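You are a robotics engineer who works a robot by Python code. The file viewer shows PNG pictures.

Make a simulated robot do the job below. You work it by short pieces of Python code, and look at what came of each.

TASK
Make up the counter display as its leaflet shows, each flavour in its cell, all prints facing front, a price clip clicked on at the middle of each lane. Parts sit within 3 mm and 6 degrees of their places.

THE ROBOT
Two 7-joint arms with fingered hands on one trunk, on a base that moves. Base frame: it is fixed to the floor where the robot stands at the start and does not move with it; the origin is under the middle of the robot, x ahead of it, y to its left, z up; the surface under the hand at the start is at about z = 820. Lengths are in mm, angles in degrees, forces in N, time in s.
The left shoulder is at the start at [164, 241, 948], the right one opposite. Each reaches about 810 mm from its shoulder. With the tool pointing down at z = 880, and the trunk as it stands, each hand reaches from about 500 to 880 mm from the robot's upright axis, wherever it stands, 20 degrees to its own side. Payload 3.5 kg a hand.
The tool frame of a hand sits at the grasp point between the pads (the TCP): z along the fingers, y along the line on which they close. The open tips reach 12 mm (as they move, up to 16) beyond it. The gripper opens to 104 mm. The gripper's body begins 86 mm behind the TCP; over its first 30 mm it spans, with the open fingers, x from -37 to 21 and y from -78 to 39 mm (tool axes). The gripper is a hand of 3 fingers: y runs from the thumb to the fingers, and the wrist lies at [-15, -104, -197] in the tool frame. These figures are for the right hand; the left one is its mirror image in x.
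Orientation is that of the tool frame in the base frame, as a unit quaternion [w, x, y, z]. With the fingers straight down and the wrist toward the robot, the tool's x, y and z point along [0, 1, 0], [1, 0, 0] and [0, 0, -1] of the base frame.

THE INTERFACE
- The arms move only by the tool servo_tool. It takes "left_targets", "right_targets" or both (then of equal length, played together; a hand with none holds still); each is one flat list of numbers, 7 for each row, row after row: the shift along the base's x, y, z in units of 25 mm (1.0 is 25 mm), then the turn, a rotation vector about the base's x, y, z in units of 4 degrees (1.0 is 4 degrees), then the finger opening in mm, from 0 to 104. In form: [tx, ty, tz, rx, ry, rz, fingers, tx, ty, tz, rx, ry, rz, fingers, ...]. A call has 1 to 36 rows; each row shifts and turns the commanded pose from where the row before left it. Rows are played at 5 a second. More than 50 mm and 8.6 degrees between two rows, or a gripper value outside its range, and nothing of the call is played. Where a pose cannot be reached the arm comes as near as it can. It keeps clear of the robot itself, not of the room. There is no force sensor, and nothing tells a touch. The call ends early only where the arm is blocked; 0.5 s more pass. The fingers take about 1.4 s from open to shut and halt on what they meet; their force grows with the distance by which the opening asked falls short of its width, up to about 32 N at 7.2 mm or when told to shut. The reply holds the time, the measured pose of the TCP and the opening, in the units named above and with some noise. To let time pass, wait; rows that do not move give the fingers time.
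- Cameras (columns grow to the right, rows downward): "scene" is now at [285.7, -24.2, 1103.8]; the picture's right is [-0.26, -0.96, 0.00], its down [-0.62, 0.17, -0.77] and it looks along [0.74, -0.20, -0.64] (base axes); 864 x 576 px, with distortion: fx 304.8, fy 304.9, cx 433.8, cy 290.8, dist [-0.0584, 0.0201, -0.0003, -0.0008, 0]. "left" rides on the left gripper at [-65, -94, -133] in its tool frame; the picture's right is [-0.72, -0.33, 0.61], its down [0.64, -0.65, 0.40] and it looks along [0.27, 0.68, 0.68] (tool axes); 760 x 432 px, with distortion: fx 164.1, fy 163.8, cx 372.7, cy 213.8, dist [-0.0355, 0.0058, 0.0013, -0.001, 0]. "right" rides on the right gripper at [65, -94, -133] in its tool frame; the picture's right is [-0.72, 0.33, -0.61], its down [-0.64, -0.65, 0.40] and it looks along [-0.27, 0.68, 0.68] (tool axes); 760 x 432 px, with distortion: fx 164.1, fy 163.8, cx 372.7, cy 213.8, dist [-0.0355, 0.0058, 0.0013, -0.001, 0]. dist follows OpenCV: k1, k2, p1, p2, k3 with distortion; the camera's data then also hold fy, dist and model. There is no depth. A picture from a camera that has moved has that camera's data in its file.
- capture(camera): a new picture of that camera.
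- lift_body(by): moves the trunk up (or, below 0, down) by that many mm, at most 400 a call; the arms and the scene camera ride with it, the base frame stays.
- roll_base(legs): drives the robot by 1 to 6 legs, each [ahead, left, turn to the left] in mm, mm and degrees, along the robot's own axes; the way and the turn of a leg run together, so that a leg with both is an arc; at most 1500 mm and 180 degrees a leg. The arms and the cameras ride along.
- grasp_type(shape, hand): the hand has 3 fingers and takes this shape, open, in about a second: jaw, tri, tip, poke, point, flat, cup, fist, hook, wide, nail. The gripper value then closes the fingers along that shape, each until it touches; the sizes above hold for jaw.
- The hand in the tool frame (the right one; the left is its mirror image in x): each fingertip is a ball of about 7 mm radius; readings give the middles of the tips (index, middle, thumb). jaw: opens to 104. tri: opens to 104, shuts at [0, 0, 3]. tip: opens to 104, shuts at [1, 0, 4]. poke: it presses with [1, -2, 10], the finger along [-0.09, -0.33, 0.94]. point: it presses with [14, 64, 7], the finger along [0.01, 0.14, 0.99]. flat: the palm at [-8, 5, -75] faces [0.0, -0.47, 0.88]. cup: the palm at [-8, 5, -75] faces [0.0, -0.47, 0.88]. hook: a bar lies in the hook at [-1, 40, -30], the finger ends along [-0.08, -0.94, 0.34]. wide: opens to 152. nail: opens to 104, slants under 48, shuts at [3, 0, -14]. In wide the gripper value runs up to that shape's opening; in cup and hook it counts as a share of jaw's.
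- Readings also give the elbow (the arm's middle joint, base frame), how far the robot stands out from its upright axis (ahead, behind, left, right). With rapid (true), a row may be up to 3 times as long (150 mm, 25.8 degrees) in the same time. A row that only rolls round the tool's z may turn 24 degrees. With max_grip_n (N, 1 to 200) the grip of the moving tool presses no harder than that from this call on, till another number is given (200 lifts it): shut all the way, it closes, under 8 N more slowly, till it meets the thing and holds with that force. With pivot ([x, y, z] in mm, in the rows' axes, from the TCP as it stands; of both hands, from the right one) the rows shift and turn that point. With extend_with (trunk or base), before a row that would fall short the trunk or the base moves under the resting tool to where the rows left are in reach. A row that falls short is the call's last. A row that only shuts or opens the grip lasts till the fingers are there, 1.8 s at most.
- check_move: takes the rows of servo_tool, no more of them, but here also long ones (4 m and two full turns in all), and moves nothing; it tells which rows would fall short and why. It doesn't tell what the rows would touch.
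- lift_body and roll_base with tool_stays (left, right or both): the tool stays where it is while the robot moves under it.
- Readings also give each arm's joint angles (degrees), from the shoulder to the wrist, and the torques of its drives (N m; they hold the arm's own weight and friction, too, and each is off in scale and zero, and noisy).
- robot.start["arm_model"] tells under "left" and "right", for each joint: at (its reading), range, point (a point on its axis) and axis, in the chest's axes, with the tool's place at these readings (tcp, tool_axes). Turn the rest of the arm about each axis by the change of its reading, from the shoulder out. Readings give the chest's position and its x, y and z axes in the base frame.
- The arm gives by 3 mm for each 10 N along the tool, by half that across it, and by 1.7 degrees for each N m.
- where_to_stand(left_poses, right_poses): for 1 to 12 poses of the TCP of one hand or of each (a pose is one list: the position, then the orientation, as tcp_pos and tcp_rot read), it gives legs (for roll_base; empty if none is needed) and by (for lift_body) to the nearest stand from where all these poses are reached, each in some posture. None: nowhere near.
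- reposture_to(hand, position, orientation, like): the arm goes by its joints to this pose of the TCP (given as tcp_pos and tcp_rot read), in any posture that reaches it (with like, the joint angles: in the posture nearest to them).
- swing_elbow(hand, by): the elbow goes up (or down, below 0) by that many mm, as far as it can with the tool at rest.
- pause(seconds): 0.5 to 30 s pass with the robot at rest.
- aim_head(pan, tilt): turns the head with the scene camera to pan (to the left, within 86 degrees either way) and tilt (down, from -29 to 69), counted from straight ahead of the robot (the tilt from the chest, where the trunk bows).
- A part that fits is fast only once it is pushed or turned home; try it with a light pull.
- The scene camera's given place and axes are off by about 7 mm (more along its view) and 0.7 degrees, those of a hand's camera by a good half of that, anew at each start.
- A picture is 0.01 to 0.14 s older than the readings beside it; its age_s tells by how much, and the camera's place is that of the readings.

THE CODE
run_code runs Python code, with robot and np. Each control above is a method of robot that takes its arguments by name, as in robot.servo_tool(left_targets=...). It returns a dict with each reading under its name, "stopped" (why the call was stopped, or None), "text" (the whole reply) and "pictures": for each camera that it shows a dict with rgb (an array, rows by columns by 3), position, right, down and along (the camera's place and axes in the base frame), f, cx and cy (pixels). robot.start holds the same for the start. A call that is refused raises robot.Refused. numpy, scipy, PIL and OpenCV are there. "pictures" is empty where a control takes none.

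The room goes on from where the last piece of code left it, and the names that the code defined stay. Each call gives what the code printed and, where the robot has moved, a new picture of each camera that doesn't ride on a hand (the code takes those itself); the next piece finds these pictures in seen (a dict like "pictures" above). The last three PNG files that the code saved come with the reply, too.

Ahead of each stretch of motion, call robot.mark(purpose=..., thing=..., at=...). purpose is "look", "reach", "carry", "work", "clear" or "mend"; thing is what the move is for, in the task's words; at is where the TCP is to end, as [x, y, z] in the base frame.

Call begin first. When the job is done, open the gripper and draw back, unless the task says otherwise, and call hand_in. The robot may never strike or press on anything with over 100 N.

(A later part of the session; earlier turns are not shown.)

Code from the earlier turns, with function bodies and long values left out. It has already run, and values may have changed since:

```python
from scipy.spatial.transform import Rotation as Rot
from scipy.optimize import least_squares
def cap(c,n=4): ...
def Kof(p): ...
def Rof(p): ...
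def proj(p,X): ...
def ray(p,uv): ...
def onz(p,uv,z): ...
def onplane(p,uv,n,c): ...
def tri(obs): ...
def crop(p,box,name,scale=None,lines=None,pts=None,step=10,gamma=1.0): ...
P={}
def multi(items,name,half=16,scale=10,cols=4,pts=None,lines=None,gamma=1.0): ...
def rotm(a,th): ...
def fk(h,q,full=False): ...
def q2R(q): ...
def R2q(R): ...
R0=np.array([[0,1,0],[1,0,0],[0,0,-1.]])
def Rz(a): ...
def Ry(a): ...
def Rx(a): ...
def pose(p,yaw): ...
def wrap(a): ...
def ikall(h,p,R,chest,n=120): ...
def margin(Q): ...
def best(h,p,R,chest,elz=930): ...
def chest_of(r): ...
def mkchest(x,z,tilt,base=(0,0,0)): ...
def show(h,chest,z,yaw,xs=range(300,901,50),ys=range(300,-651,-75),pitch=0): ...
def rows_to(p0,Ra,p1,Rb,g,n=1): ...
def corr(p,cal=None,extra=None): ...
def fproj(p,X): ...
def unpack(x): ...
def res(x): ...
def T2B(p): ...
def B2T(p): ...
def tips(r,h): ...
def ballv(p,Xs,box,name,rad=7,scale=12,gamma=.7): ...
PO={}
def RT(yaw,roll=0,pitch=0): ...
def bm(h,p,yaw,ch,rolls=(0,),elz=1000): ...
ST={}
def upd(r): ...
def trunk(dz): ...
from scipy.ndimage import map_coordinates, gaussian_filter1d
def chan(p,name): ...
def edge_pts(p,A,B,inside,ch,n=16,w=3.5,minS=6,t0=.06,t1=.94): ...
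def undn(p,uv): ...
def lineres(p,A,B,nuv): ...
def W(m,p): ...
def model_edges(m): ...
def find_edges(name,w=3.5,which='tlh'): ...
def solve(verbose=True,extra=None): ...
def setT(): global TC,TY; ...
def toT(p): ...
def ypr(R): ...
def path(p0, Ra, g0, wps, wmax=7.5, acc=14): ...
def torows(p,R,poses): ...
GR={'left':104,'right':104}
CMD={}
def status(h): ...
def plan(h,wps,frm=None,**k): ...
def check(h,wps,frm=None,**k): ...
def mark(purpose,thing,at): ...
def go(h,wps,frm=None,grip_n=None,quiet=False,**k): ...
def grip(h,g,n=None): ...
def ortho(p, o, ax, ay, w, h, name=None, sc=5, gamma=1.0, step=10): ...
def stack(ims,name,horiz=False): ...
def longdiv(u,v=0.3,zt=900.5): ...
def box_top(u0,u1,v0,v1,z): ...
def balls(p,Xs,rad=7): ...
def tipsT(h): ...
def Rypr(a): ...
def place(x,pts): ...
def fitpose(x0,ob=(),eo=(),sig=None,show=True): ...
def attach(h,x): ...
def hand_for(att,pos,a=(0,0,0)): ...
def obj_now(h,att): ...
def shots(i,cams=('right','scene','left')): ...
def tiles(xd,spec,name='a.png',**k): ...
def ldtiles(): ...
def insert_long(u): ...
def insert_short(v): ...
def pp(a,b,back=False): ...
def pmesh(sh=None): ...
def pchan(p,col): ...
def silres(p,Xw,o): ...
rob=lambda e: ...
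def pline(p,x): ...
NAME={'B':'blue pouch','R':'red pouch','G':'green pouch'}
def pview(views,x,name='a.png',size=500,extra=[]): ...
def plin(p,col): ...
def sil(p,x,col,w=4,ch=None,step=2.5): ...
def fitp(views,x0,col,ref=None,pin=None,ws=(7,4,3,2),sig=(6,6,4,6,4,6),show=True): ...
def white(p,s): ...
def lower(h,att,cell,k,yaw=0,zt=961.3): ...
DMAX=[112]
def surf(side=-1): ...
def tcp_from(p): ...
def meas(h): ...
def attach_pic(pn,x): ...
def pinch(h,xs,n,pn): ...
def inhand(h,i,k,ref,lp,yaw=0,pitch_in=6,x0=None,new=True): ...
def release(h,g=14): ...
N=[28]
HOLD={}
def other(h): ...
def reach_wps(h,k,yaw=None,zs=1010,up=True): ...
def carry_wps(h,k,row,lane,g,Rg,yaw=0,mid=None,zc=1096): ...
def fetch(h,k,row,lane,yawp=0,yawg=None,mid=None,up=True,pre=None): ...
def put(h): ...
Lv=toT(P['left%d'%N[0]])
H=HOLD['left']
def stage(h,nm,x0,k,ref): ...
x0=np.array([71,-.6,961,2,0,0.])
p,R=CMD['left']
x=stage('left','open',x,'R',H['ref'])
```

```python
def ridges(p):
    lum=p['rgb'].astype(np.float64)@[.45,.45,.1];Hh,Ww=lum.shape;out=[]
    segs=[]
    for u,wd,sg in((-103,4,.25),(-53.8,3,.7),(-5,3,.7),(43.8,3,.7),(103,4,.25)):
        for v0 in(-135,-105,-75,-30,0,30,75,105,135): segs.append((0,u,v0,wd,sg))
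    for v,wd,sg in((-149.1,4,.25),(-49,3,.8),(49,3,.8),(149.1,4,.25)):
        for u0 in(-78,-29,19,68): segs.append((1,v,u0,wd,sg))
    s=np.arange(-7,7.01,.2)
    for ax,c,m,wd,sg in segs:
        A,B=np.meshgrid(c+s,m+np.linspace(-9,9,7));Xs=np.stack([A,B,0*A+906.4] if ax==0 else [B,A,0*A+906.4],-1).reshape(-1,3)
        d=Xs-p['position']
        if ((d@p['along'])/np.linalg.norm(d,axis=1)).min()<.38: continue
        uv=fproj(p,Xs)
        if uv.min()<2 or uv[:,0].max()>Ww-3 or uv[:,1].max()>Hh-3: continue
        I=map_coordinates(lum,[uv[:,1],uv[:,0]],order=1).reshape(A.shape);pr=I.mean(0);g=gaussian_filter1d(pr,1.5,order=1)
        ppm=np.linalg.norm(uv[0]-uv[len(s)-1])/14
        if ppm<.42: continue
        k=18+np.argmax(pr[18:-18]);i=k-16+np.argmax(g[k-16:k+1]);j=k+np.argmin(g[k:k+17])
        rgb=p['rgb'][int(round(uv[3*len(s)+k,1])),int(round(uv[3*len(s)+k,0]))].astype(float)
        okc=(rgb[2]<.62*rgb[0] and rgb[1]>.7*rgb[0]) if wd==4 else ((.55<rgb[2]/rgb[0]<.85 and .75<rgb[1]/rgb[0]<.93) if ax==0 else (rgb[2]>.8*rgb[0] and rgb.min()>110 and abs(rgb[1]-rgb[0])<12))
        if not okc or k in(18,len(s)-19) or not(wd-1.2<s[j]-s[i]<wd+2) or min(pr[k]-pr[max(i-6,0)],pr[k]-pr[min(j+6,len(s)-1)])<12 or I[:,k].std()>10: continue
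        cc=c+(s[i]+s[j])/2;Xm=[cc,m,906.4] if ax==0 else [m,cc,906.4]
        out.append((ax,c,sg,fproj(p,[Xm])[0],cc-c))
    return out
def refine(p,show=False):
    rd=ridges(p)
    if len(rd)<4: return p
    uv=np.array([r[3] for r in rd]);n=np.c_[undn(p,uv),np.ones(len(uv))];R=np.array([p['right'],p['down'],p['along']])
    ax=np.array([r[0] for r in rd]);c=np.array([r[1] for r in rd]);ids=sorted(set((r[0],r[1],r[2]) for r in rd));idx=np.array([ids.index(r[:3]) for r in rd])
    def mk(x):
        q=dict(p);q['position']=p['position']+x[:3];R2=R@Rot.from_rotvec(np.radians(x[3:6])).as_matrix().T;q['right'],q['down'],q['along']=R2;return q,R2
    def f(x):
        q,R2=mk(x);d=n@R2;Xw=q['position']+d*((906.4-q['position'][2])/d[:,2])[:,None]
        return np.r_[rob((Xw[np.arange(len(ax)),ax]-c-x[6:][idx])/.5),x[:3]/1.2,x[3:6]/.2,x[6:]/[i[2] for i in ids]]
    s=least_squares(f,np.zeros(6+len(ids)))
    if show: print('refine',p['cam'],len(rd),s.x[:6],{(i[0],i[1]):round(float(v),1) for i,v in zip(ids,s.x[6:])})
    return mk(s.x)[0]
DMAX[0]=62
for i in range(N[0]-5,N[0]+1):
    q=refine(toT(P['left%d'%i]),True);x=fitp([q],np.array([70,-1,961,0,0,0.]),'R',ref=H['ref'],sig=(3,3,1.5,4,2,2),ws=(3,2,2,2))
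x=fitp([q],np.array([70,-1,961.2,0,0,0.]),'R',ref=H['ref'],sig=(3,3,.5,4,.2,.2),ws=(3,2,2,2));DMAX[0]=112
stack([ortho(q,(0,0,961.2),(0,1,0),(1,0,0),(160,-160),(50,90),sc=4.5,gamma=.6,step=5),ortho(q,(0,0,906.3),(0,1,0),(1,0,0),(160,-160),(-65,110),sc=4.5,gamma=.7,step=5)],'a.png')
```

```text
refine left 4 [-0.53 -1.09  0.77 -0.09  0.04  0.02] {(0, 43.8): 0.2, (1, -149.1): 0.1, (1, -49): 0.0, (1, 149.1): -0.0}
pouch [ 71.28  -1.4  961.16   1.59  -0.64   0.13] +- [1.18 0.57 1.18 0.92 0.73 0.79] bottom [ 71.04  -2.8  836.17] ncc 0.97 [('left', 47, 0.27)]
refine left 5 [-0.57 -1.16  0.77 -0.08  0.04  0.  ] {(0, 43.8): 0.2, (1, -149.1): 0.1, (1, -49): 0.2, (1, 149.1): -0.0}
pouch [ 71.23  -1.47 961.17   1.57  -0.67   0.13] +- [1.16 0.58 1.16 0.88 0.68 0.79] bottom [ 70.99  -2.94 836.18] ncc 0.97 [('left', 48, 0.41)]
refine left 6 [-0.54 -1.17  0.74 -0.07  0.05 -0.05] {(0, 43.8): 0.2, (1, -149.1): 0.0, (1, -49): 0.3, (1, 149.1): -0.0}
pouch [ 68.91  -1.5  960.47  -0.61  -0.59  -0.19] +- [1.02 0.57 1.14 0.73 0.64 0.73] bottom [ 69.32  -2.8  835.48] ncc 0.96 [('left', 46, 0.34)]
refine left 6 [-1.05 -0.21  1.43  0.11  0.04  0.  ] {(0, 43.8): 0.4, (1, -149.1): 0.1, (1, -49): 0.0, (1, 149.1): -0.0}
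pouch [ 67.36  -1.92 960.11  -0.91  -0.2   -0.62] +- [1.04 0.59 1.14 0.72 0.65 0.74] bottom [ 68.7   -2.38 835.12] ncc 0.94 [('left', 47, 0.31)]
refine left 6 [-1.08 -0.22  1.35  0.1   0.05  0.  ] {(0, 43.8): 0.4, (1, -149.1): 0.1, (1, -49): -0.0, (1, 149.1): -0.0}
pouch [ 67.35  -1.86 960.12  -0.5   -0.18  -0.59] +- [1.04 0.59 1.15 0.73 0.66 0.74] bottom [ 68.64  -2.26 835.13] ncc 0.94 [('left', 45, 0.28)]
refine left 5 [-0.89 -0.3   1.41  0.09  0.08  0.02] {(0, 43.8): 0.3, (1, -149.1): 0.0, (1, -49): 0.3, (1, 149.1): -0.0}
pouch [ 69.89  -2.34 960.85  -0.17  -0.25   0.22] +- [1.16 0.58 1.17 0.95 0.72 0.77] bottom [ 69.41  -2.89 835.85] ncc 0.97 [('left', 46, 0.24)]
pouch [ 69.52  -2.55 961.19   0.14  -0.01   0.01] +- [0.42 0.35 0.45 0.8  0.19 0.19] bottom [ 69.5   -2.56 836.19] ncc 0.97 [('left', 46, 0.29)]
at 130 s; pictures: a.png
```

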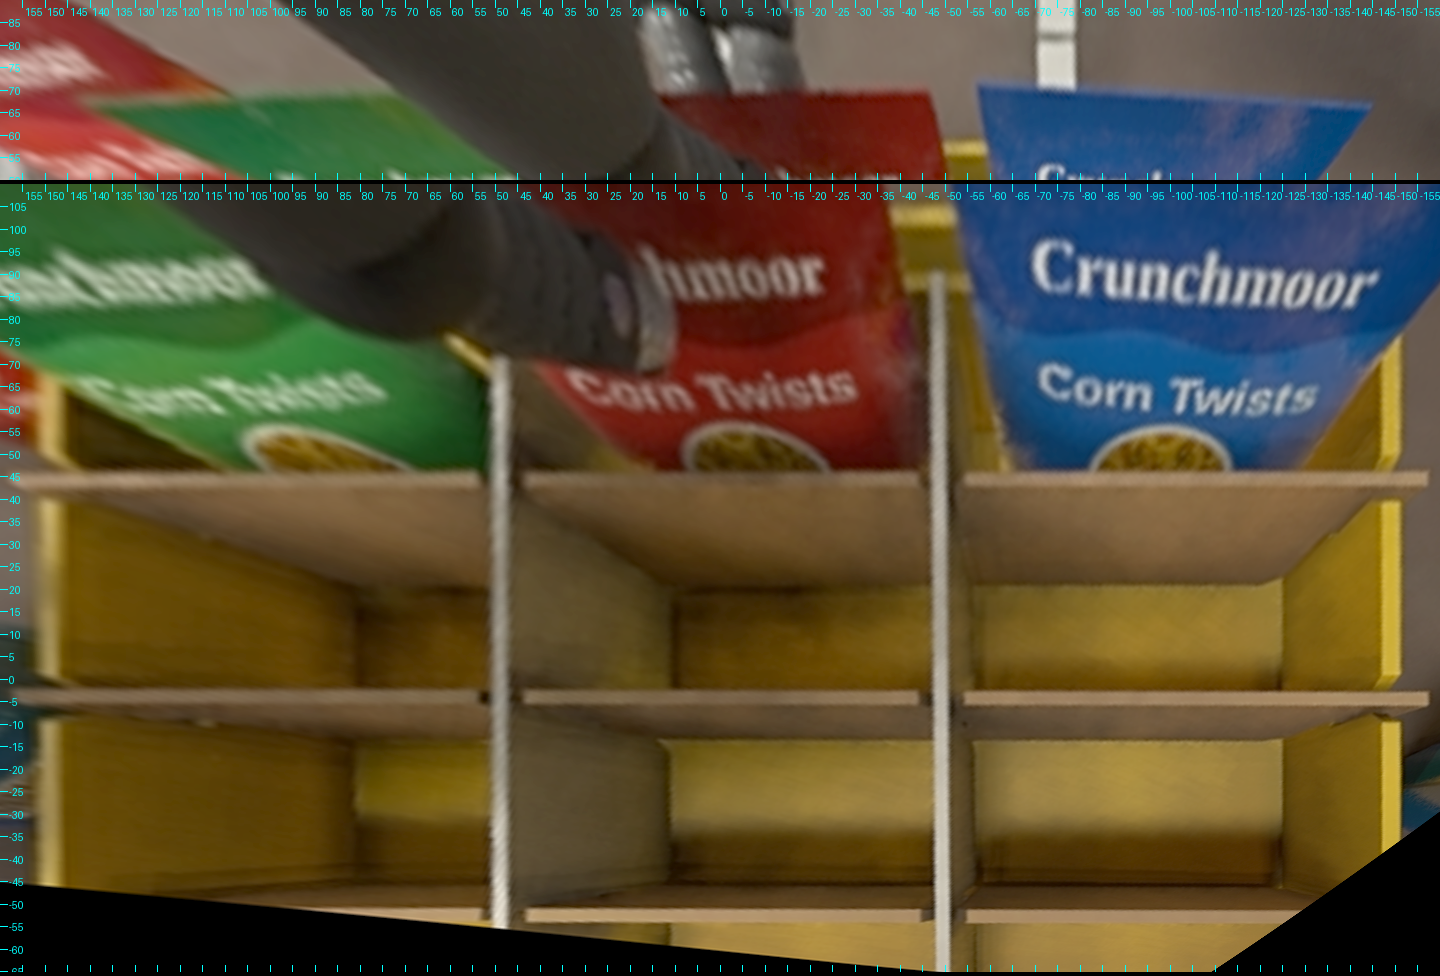

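```python
DMAX[0]=62
def stage(h,nm,x0,k,ref,sig=(3,3,1.5,4,2,2)):
    N[0]+=1;V=shots(N[0],(h,));print(nm,end=' ');x=fitp([refine(V[0])],x0,k[0],ref=ref,sig=sig,ws=(3,2,2,2));return x
mark('mend','red pouch',CMD['left'][0]+[0,3,0])
grip('left',0,8)
p,R=CMD['left']
go('left',[(p+[0,0,4],R,0,3,1),(p+[0,2.5,4],R,0,3)],frm=(p,R));x=stage('left','raised',x+[-2,2,3,0,0,0],'R',H['ref'])
```

```text
left T [ 67.22  -3.52 952.15] ypr [ 3.63  0.13 -7.1 ] w 0.0 q [ 59.   9. -91.  86.  13. -79.  90.] elb [-141.  267. 1190.] t 130.8
  tips [[-6.3, 5.2, 4.2], [11.1, 6.6, 3.7], [-0.4, -7.5, 2.6]]
left T [ 66.59  -1.36 957.51] ypr [ 3.64  0.16 -7.14] w 0.0 q [ 60.  10. -90.  87.  13. -80.  90.] elb [-139.  272. 1191.] t 131.8
raised pouch [ 67.78   0.26 964.19  -1.74  -0.06  -0.09] +- [1.08 0.55 1.18 0.93 0.76 0.75] bottom [ 67.97   0.13 839.19] ncc 0.97 [('left', 41, 0.26)]
at 132 s; pictures: scene
```

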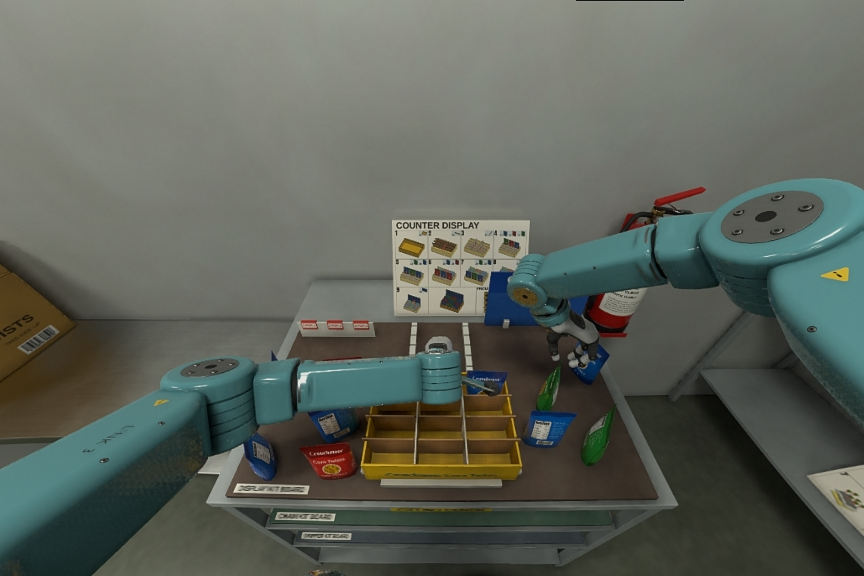

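```python
p,R=CMD['left']
go('left',[(p+[0,.6,-3.8],R,0,3)],frm=(p,R));x=stage('left','down',x+[0,0,-3,0,0,0],'R',H['ref'])
mark('clear','red pouch',CMD['left'][0]+[0,0,55])
release('left',13);x=stage('left','open',np.r_[x[:2],961.2,0,0,0],'R',H['ref'],sig=(3,3,.5,4,.2,.2));DMAX[0]=112
```

```text
left T [ 68.3   -0.52 952.24] ypr [ 3.61  0.16 -7.13] w 0.0 q [ 59.  10. -91.  86.  13. -79.  90.] elb [-136.  270. 1189.] t 132.5
down pouch [ 67.5    1.14 960.57  -2.53  -0.39  -0.99] +- [1.14 0.54 1.21 0.84 0.68 0.77] bottom [ 69.62   0.19 835.6 ] ncc 0.95 [('left', 40, 0.24)]
left T [ 68.23  -0.61 952.59] ypr [ 3.61  0.15 -7.14] w 14.6 q [ 59.  10. -91.  86.  13. -79.  90.] elb [-136.  270. 1189.] t 134.5
  tips [[-6.4, 13.2, 3.6], [11.2, 13.6, 4.1], [-0.1, -14.7, 2.0]]
open pouch [ 67.05  -0.31 961.08  -8.35   0.01  -0.04] +- [0.4  0.38 0.46 0.79 0.19 0.19] bottom [ 67.14  -0.3  836.08] ncc 0.91 [('left', 40, 0.26)]
at 135 s; pictures: scene
```

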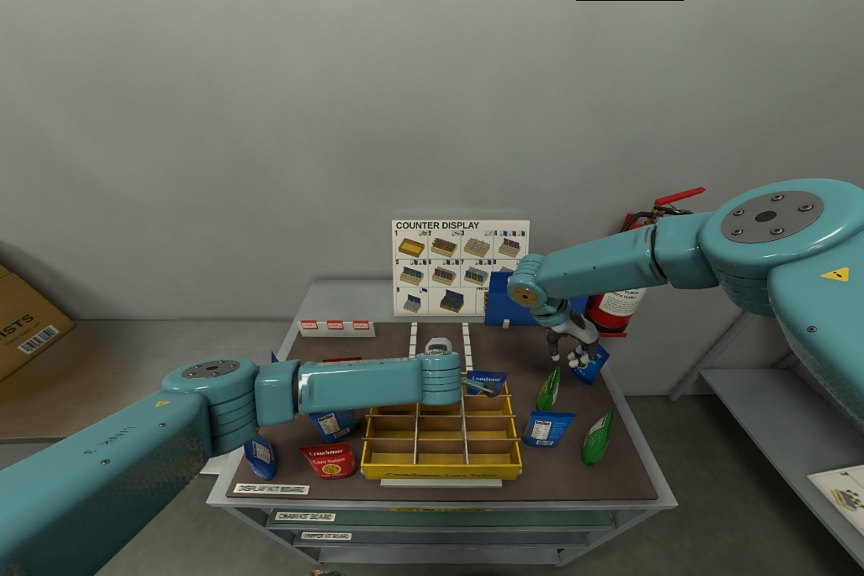

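```python
p,R=CMD['left']
mark('mend','red pouch',p+[0,0,50])
go('left',[(np.array([67,0,1002.]),RT(-4,0,-5),14,22)],frm=(p,R)) if False else None
go('left',[(p+[0,0,25],R,14,20,8),(np.array([67,0,1002.]),RT(-7,0,-5),14,22)],frm=(p,R))
r=upd(robot.grasp_type(shape='tip',hand='left'));GR['left']=104;print(ST['left_fingertips'],ST['left_gripper_width'])
p,R=CMD['left']
go('left',[(p+[0,0,-12],R,16,22)],frm=(p,R));print(ST['left_fingertips'])
V=shots(60,('left','scene','right'))
crop(V[0],(290,160,470,330),'b.png',scale=6,lines=balls(V[0],tipsT('left')),gamma=.7)
stack([ortho(refine(q,True),(0,0,961.2),(0,1,0),(1,0,0),(160,-160),(50,90),sc=4.5,gamma=.6,step=5) for q in V[:2]],'a.png')
```

```text
left T [  67.84    1.53 1002.8 ] ypr [-7.28  0.08 -4.78] w 14.9 q [ 65.  15. -88.  94.  22. -76.  79.] elb [-128.  300. 1219.] t 135.7
[[0.1, 52.7, 3.6], [8.7, -3.3, -44.8], [0.0, -57.6, 2.8]] 96.1
left T [ 67.78   0.57 991.59] ypr [-7.16 -0.07 -4.82] w 20.4 q [ 64.  15. -89.  93.  21. -74.  79.] elb [-129.  295. 1216.] t 138.7
[[-0.7, 13.5, 4.4], [8.5, -3.9, -47.9], [-0.3, -18.6, 3.4]]
refine left 7 [-0.47 -0.73  0.4  -0.06  0.04 -0.05] {(0, 43.8): 0.2, (1, -149.1): 0.0, (1, -49): 0.2, (1, 149.1): -0.0}
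refine scene 20 [-0.16 -0.13  0.08 -0.02  0.03 -0.06] {(0, -103): 0.0, (0, -5): 0.0, (1, -149.1): -0.0, (1, -49): 0.1, (1, 49): 0.6, (1, 149.1): -0.1}
at 139 s; pictures: scene, b.png, a.png
```

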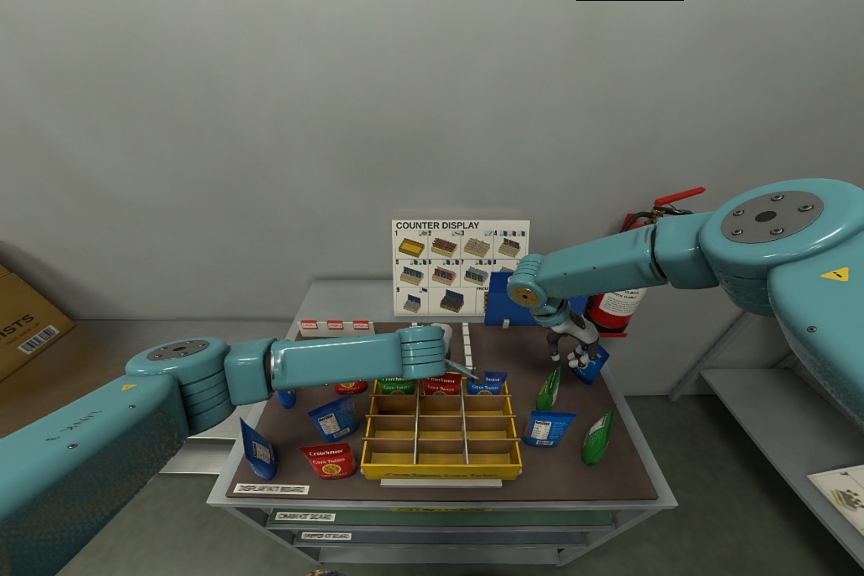

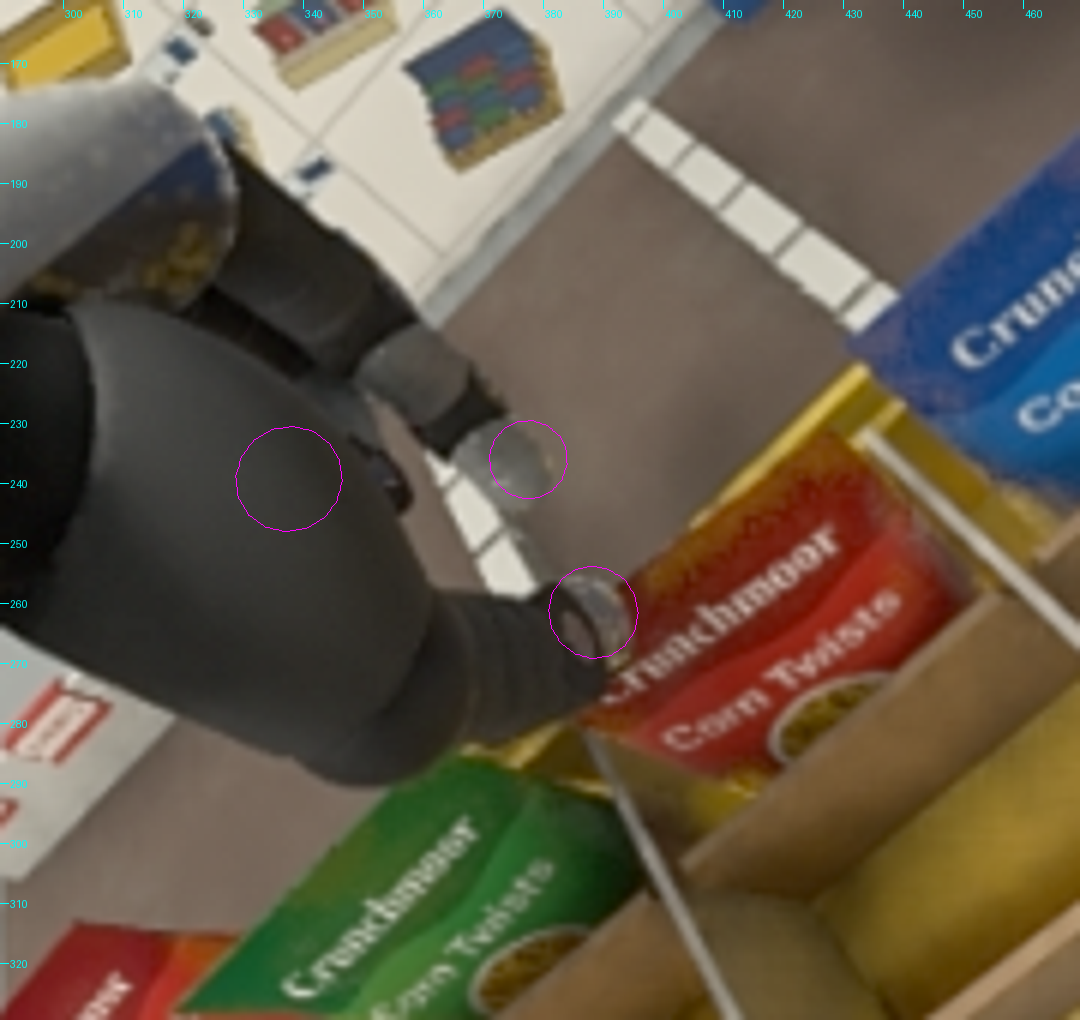

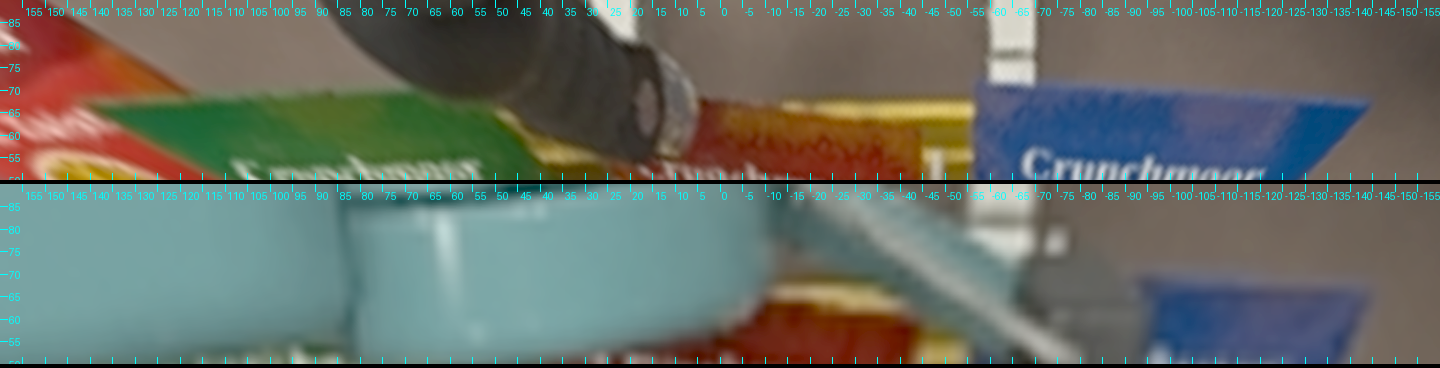

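```python
p,R=CMD['left']
go('left',[(np.array([68.8,-.8,953.]),R,16,16)],frm=(p,R))
DMAX[0]=62;N[0]=61;V=shots(61,('left',));xs=fitp(V,np.array([67,-.3,961.2,-8,0,0]),'R',ref=H['ref'],sig=(3,3,.5,4,.2,.2),ws=(3,2,2,2))
att=attach_pic('left61',xs)
lp=pinch('left',xs,10,'left61')
p,R=CMD['left'];go('left',[(p+[0,0,2],R,0,3,1),(p+[1,0,4.5],Rz(8)@R,0,4)],frm=(p,R))
N[0]=62;x,att=inhand('left',62,'R',H['ref'],lp,x0=obj_now('left',att))
```

```text
left T [ 70.21   0.16 953.49] ypr [-7.18 -0.06 -4.76] w 16.9 q [ 60.  13. -90.  87.  18. -70.  80.] elb [-139.  289. 1195.] t 139.7
pouch [ 67.22  -0.16 961.21  -8.44  -0.02   0.01] +- [0.41 0.33 0.46 0.8  0.2  0.19] bottom [ 67.2   -0.2  836.21] ncc 0.92 [('left', 39, 0.25)]
left T [ 70.31   0.69 953.42] ypr [-7.18 -0.05 -4.77] w 0.2 q [ 60.  14. -90.  87.  18. -70.  80.] elb [-139.  289. 1195.] t 140.9
  tips [[-1.6, 2.1, 2.9], [8.4, -4.1, -49.2], [0.4, -8.5, 2.9]]
left T [ 70.73  -0.09 958.41] ypr [ 0.84  0.07 -5.13] w 0.2 q [ 60.  11. -90.  86.  17. -76.  86.] elb [-137.  275. 1194.] t 141.9
pouch [ 69.18  -1.07 964.7  -14.09   0.59  -1.59] +- [0.71 0.54 0.79 0.94 0.81 0.68] bottom [ 72.85  -0.67 839.76] ncc 0.95 [('left', 28, 0.48), ('scene', 6, 0.4)]
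in hand [-0.87 -1.6  -6.45] [-14.9   -0.79   3.36]
at 142 s; pictures: scene, a.png
```

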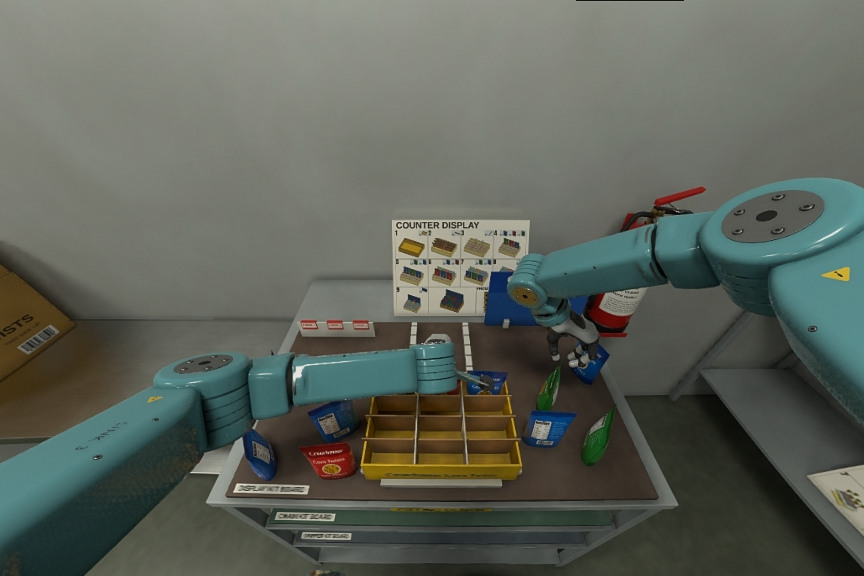

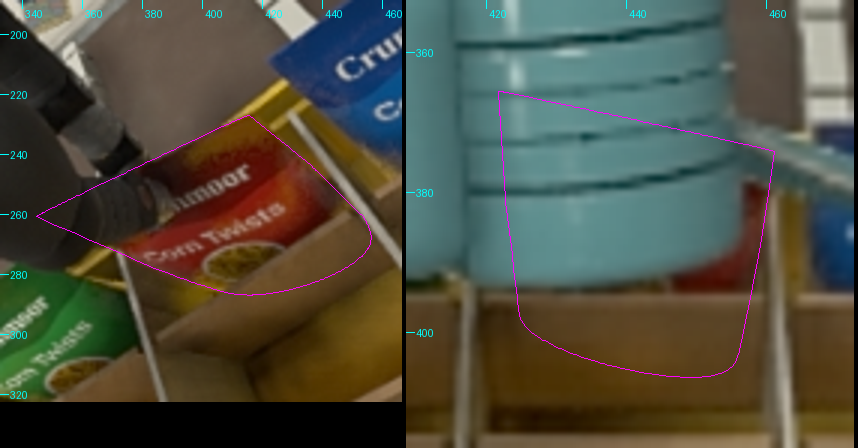

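```python
go('left',[(*hand_for(att,(68.2,0,965.5)),0,5)])
x,att=inhand('left',63,'R',H['ref'],lp,x0=obj_now('left',att));N[0]=63;print(ST['left_fingertips'])
```

```text
left T [ 71.25   0.56 958.99] ypr [15.02 -0.27 -3.51] w 0.2 q [ 59.   5. -86.  80.  16. -86.  94.] elb [-139.  247. 1189.] t 142.9
pouch [ 70.94  -0.68 964.87  -0.45  -0.44   0.17] +- [0.75 0.59 0.83 0.93 0.86 0.81] bottom [ 70.55  -1.63 839.88] ncc 0.94 [('left', 19, 0.69)]
in hand [-1.05 -1.29 -6.68] [-15.39  -1.13   3.66]
[[-1.4, 1.9, 3.8], [9.8, -2.7, -58.9], [0.9, -9.2, 3.3]]
at 143 s; pictures: scene, a.png
```

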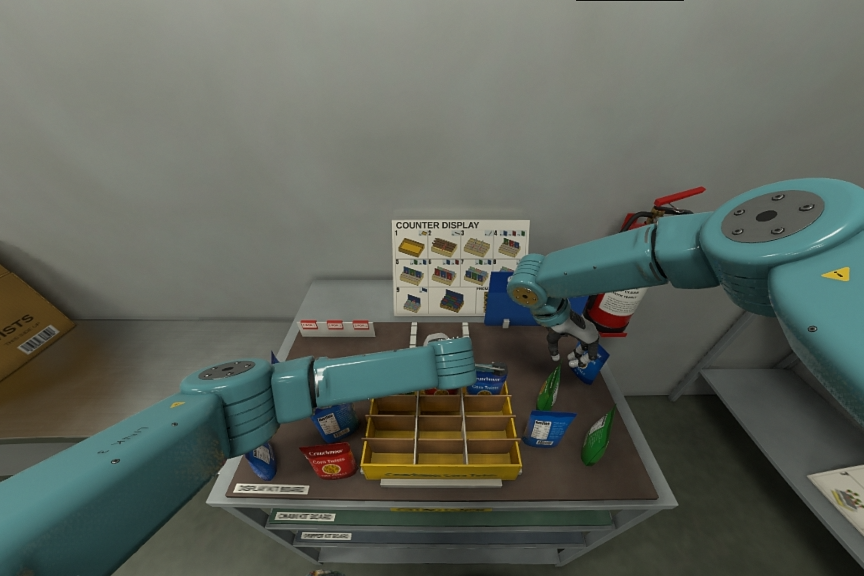

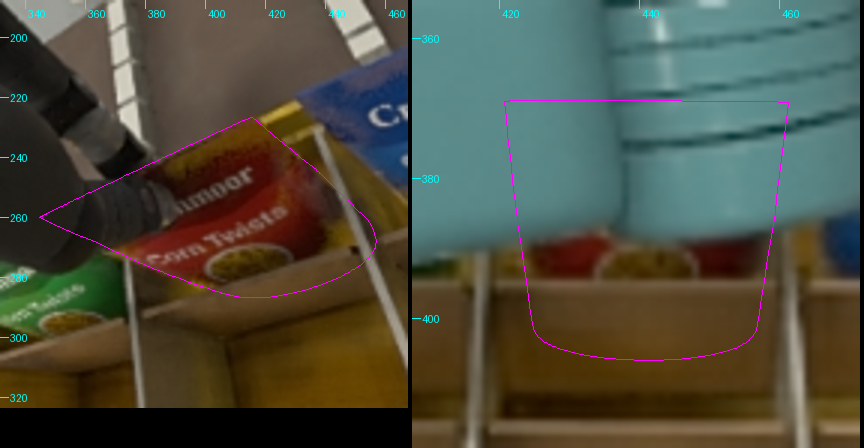

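```python
def pinpt(h):
    t=np.array(ST[h+'_fingertips'])
    if ST[h+'_shape']=='tip': return np.array([0,(t[0,1]+t[2,1])/2*.5-1.6,3.3])
    return np.array([0,-.7,3.])
def inhand(h,i,k,ref,lp,yaw=0,pitch_in=4,x0=None,new=True,sig=(6,6,4,10,4,6)):
    cams=(h,'scene',other(h))
    V=shots(i,cams) if new else [toT(P[c+str(i)]) for c in cams]
    q=refine(V[0]);Ra=np.array([V[0][a] for a in('right','down','along')]);Rb=np.array([q[a] for a in('right','down','along')]);D=Rb.T@Ra
    p,R=tcp_from(P[h+str(i)]);p=q['position']+D@(p-V[0]['position']);R=D@R;V[0]=q;V[1]=refine(V[1])
    pin=(lp,p+R@pinpt(h));Ro=R@R0.T@Ry(pitch_in)@Rz(yaw)
    a=Rot.from_matrix(Ro).as_euler('ZXY',degrees=True)
    x=fitp(V,np.r_[pin[1]-Ro@lp,a] if x0 is None else x0,k[0],ref=ref,pin=pin,sig=sig);pview(V,x)
    att=(R.T@(x[:3]-p),R.T@Rypr(x[3:]));print('in hand',att[0],Rot.from_matrix(R0@att[1]).as_euler('ZXY',degrees=True),'tcp shift',p-meas(h)[0]);return x,att
x,att=inhand('left',63,'R',H['ref'],lp,x0=x,new=False)
b=place(x,[(0,0,-125)])[0];e=np.r_[68.0-b[0],0-b[1],961-x[2]];print(e)
p,R=CMD['left'];go('left',[(p+e*[1,1,.2],R,0,3,1),(p+e,R,0,3)],frm=(p,R));x=stage('left','down',x+np.r_[e,0,0,0],'R',H['ref'])
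mark('clear','red pouch',CMD['left'][0]+[0,0,55])
grip('left',13);x=stage('left','open',np.r_[x[:2],961.2,0,0,0],'R',H['ref'],sig=(3,3,.5,4,.2,.2));DMAX[0]=112
```

```text
pouch [ 67.67  -1.67 965.77   0.45  -0.09  -0.96] +- [0.72 0.6  0.83 0.98 0.91 0.75] bottom [ 69.76  -1.86 840.79] ncc 0.95 [('left', 19, 0.69)]
in hand [-0.96 -2.7  -7.44] [-14.47  -0.78   2.37] tcp shift [-0.79 -0.51 -0.49]
[-1.76  1.86 -4.77]
left T [ 68.71   3.   954.22] ypr [15.05 -0.32 -3.51] w 0.2 q [ 58.   6. -86.  81.  16. -86.  94.] elb [-139.  248. 1184.] t 143.8
down pouch [ 66.58   0.72 961.37   1.06   0.01  -0.58] +- [1.01 0.75 1.33 1.18 0.95 0.82] bottom [ 67.85   0.77 836.38] ncc 0.94 [('left', 17, 0.57)]
left T [ 68.69   2.95 954.44] ypr [15.05 -0.31 -3.52] w 14.8 q [ 58.   6. -86.  81.  16. -86.  94.] elb [-139.  248. 1184.] t 145.4
  tips [[0.3, 13.4, 4.4], [9.2, -3.7, -48.4], [0.1, -15.1, 2.8]]
open pouch [ 66.82   1.42 961.18   6.11  -0.02  -0.  ] +- [0.35 0.38 0.47 0.78 0.2  0.19] bottom [ 66.84   1.38 836.18] ncc 0.94 [('left', 36, 0.37)]
at 145 s; pictures: scene, a.png
```

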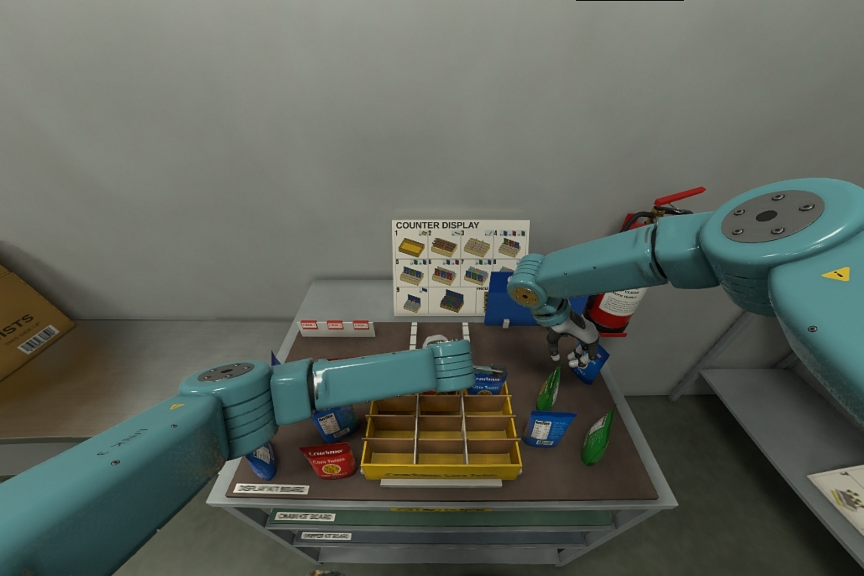

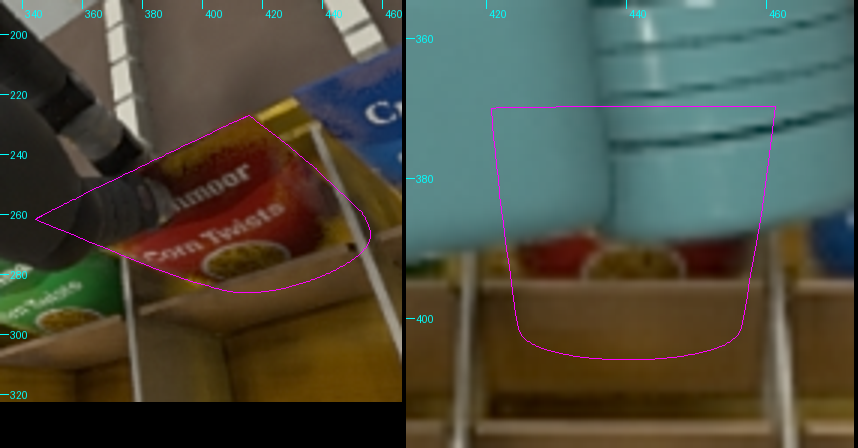

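```python
DMAX[0]=62
mark('mend','red pouch',CMD['left'][0]+[0,0,-3])
grip('left',0,10);x=stage('left','pinched',x-[0,0,0,5,0,0],'R',H['ref']);print(ST['left_joint torques'])
p,R=CMD['left']
go('left',[(p+[0,0,-3],R,0,3)],frm=(p,R));x=stage('left','pressed',x,'R',H['ref']);print(ST['left_joint torques'])
```

```text
left T [ 68.66   3.01 954.23] ypr [15.05 -0.31 -3.51] w 0.0 q [ 58.   6. -86.  81.  16. -86.  94.] elb [-139.  248. 1184.] t 146.9
  tips [[-0.8, 5.5, 3.6], [9.5, -3.7, -53.1], [-0.2, -5.0, 2.3]]
pinched pouch [ 69.12   2.68 961.87   6.49  -0.84   1.84] +- [0.94 0.64 1.26 0.9  0.79 0.71] bottom [ 65.35   0.41 836.95] ncc 0.97 [('left', 35, 0.43)]
[12.46, -2.09, 4.89, 3.22, -0.69, 0.07, 0.19]
left T [ 69.81   2.16 952.94] ypr [14.98 -0.46 -3.52] w 0.0 q [ 58.   6. -86.  80.  16. -86.  94.] elb [-141.  248. 1186.] t 147.5
pressed pouch [ 70.14   1.48 961.61   5.53  -0.72   1.75] +- [0.94 0.64 1.26 0.74 0.7  0.71] bottom [ 66.49  -0.46 836.68] ncc 0.97 [('left', 36, 0.33)]
[9.89, -1.34, 3.85, 2.01, -0.29, 0.03, 0.12]
at 147 s; pictures: scene
```

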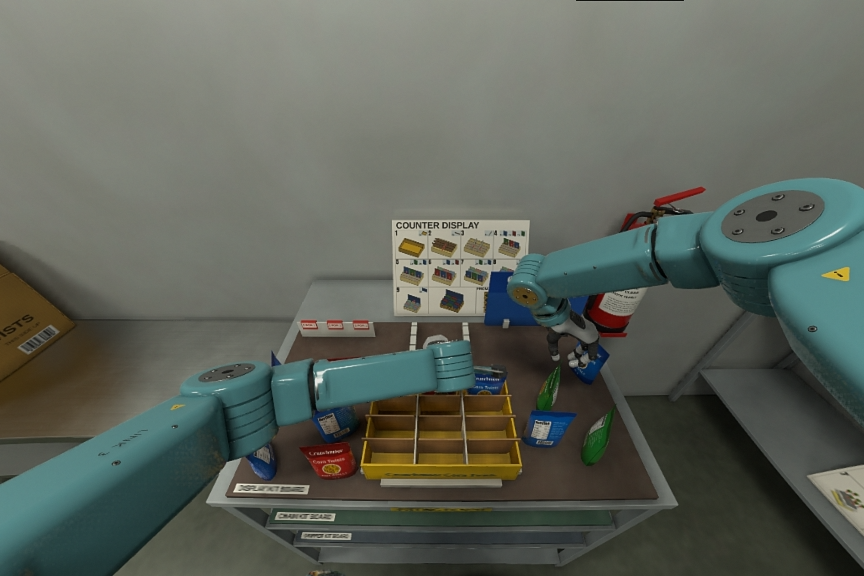

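```python
p,R=CMD['left']
att=attach_pic('left%d'%N[0],x)
p1,R1=hand_for(att,(68.2,0,965.5));pm,Rm=meas('left')
go('left',[(p+[0,0,5],R,0,4,1),(p1+(p-pm)*[1,1,0],R1,0,4)],frm=(p,R))
x=stage('left','raised',np.array([68.2,0,965.5,0,0,0]),'R',H['ref']);print(ST['left_joint torques'],ST['left_fingertips'])
```

```text
left T [ 66.7    1.93 955.01] ypr [ 9.88 -0.25 -5.29] w 0.0 q [ 58.   8. -88.  84.  14. -84.  92.] elb [-140.  259. 1184.] t 148.5
raised pouch [ 66.4    0.58 964.5   -0.01  -0.78  -0.16] +- [1.04 0.6  1.25 0.79 0.67 0.74] bottom [ 66.75  -1.13 839.52] ncc 0.96 [('left', 39, 0.32)]
[11.96, -2.26, 5.19, 3.01, -0.7, 0.11, 0.23] [[-0.8, 5.5, 3.6], [7.6, -2.6, -57.4], [0.6, -4.7, 2.6]]
at 149 s; pictures: scene
```

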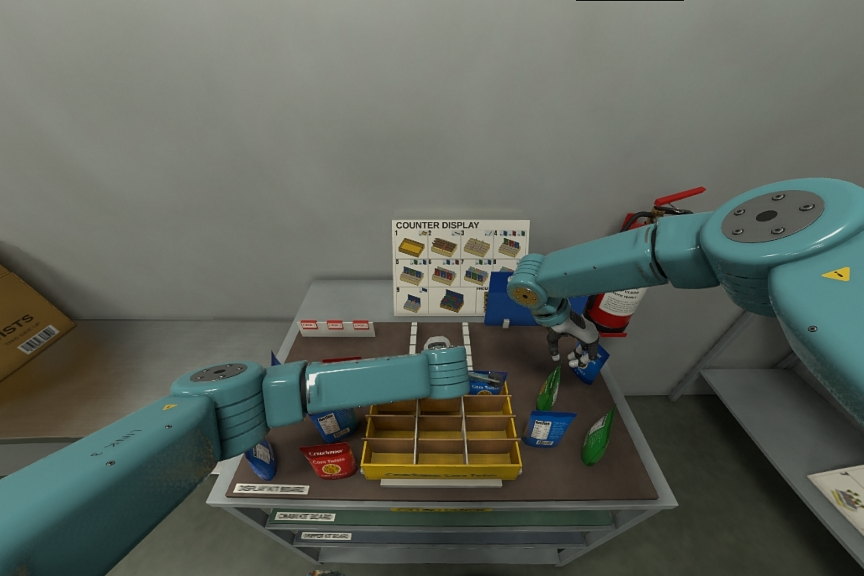

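```python
p,R=CMD['left']
go('left',[(p+[.6,.5,-6.3],R,0,3)],frm=(p,R));x=stage('left','pressed',x-[0,0,3,0,0,0],'R',H['ref']);print(ST['left_joint torques'])
mark('clear','red pouch',CMD['left'][0]+[0,0,55])
grip('left',14);x=stage('left','open',np.r_[x[:2],961.2,0,0,0],'R',H['ref'],sig=(3,3,.5,4,.2,.2));DMAX[0]=112
```

```text
left T [ 67.34  -0.29 952.54] ypr [ 9.9  -0.44 -5.53] w 0.0 q [ 59.   7. -89.  83.  14. -83.  93.] elb [-139.  257. 1188.] t 149.5
pressed pouch [ 68.28   0.03 961.63   0.2   -0.69   0.46] +- [1.01 0.61 1.23 0.78 0.72 0.72] bottom [ 67.29  -1.48 836.64] ncc 0.96 [('left', 37, 0.29)]
[9.26, -0.8, 3.45, 1.95, 0.05, 0.29, 0.17]
left T [ 67.33   1.05 948.59] ypr [ 9.86 -0.22 -5.24] w 16.3 q [ 58.   7. -89.  83.  14. -82.  93.] elb [-142.  258. 1188.] t 151.0
  tips [[-0.1, 13.8, 4.3], [8.8, -3.5, -49.9], [0.5, -15.4, 3.3]]
open pouch [ 67.26   1.41 961.05   1.32  -0.01  -0.04] +- [0.38 0.36 0.46 0.74 0.19 0.19] bottom [ 67.35   1.4  836.05] ncc 0.97 [('left', 41, 0.29)]
at 151 s; pictures: scene
```

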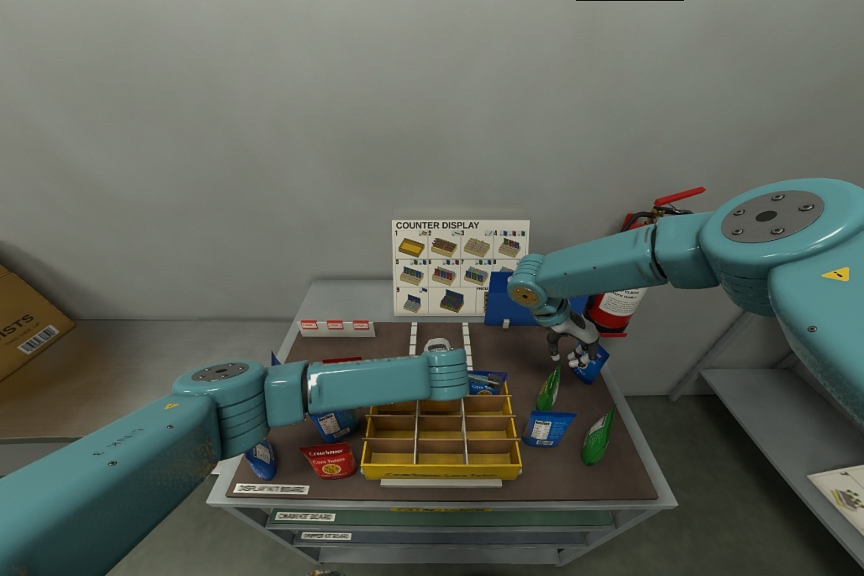

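```python
def to_hover(h,k,yaw=None,zs=1010,g=17):
    p,R=CMD[h];c,y=PO[k];y=y if yaw is None else yaw
    wp=[(np.r_[p[:2],zs],R,15,25,22),(np.r_[c[:2],zs],RT(y,0,-5),g,45)]
    assert check(h,wp,frm=CMD[h])
    mark('reach',NAME[k[0]],wp[-1][0]);go(h,wp,frm=CMD[h])
def pinch(h,xs,n,pn):
    p,R=tcp_from(P[pn]); grip(h,0,n); return Rypr(xs[3:]).T@(p+R@[0,0,3]-xs[:3])*[0,1,1]
to_hover('left','B2',g=30)
upd(robot.grasp_type(shape='jaw',hand='left'));GR['left']=104
CMD['right']=meas('right')
c,y=PO['G2'];Rg=RT(y,0,-5)
fetch('right','G2',3,'M',pre=[(np.r_[c[:2],985],Rg,17,20,8),(np.r_[c[:2],949.5],Rg,17,18)])
```

```text
15 rows: every row is in reach
left T [  85.74  378.95 1008.4 ] ypr [-68.26   0.17  -4.98] w 30.1 q [ 68.  55. -81.  58. 128. -62. -84.] elb [-212.  480. 1278.] t 154.5
31 rows: every row is in reach
right T [  66.8  -255.09  947.92] ypr [-119.13   -0.04   -4.9 ] w 18.9 q [  80.    9. -122.   45.   90.  -97.  158.] elb [-102. -257. 1276.] t 157.2
pouch [  68.26 -256.24  957.16 -118.87    0.03   -0.02] +- [0.79 0.75 0.69 1.54 0.19 0.2 ] bottom [  68.29 -256.3   832.16] ncc None [('right', 36, 0.26), ('scene', 12, 0.38), ('left', 12, 1.25)]
tcp in pouch [ 0.18 -2.61 -9.53]
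right T [  67.08 -255.42  947.74] ypr [-119.12   -0.03   -4.9 ] w 0.0 q [  80.    9. -122.   45.   90.  -96.  158.] elb [-102. -257. 1276.] t 158.5
  tips [[5.5, 3.7, 4.0], [-10.9, 4.7, 4.4], [-0.6, -7.5, 2.1]]
right T [  18.58    1.19 1092.33] ypr [-0.25 -0.2  -5.95] w 0.0 q [ 103.   11. -116.  112.   47.  -77.  114.] elb [ -98. -264. 1399.] t 163.4
pouch [  16.71    2.62 1101.49   -0.96    1.07    1.1 ] +- [0.64 0.42 0.67 0.77 0.37 0.38] bottom [ 14.36   4.99 976.53] ncc 0.88 [('right', 50, 0.42), ('scene', 22, 0.27), ('left', 17, 1.32)]
in hand [ 1.85  0.35 -8.92] [-0.94  1.33  7.08] tcp shift [-1.29 -0.48  0.25]
at 163 s; pictures: scene, b.png, a.png
```

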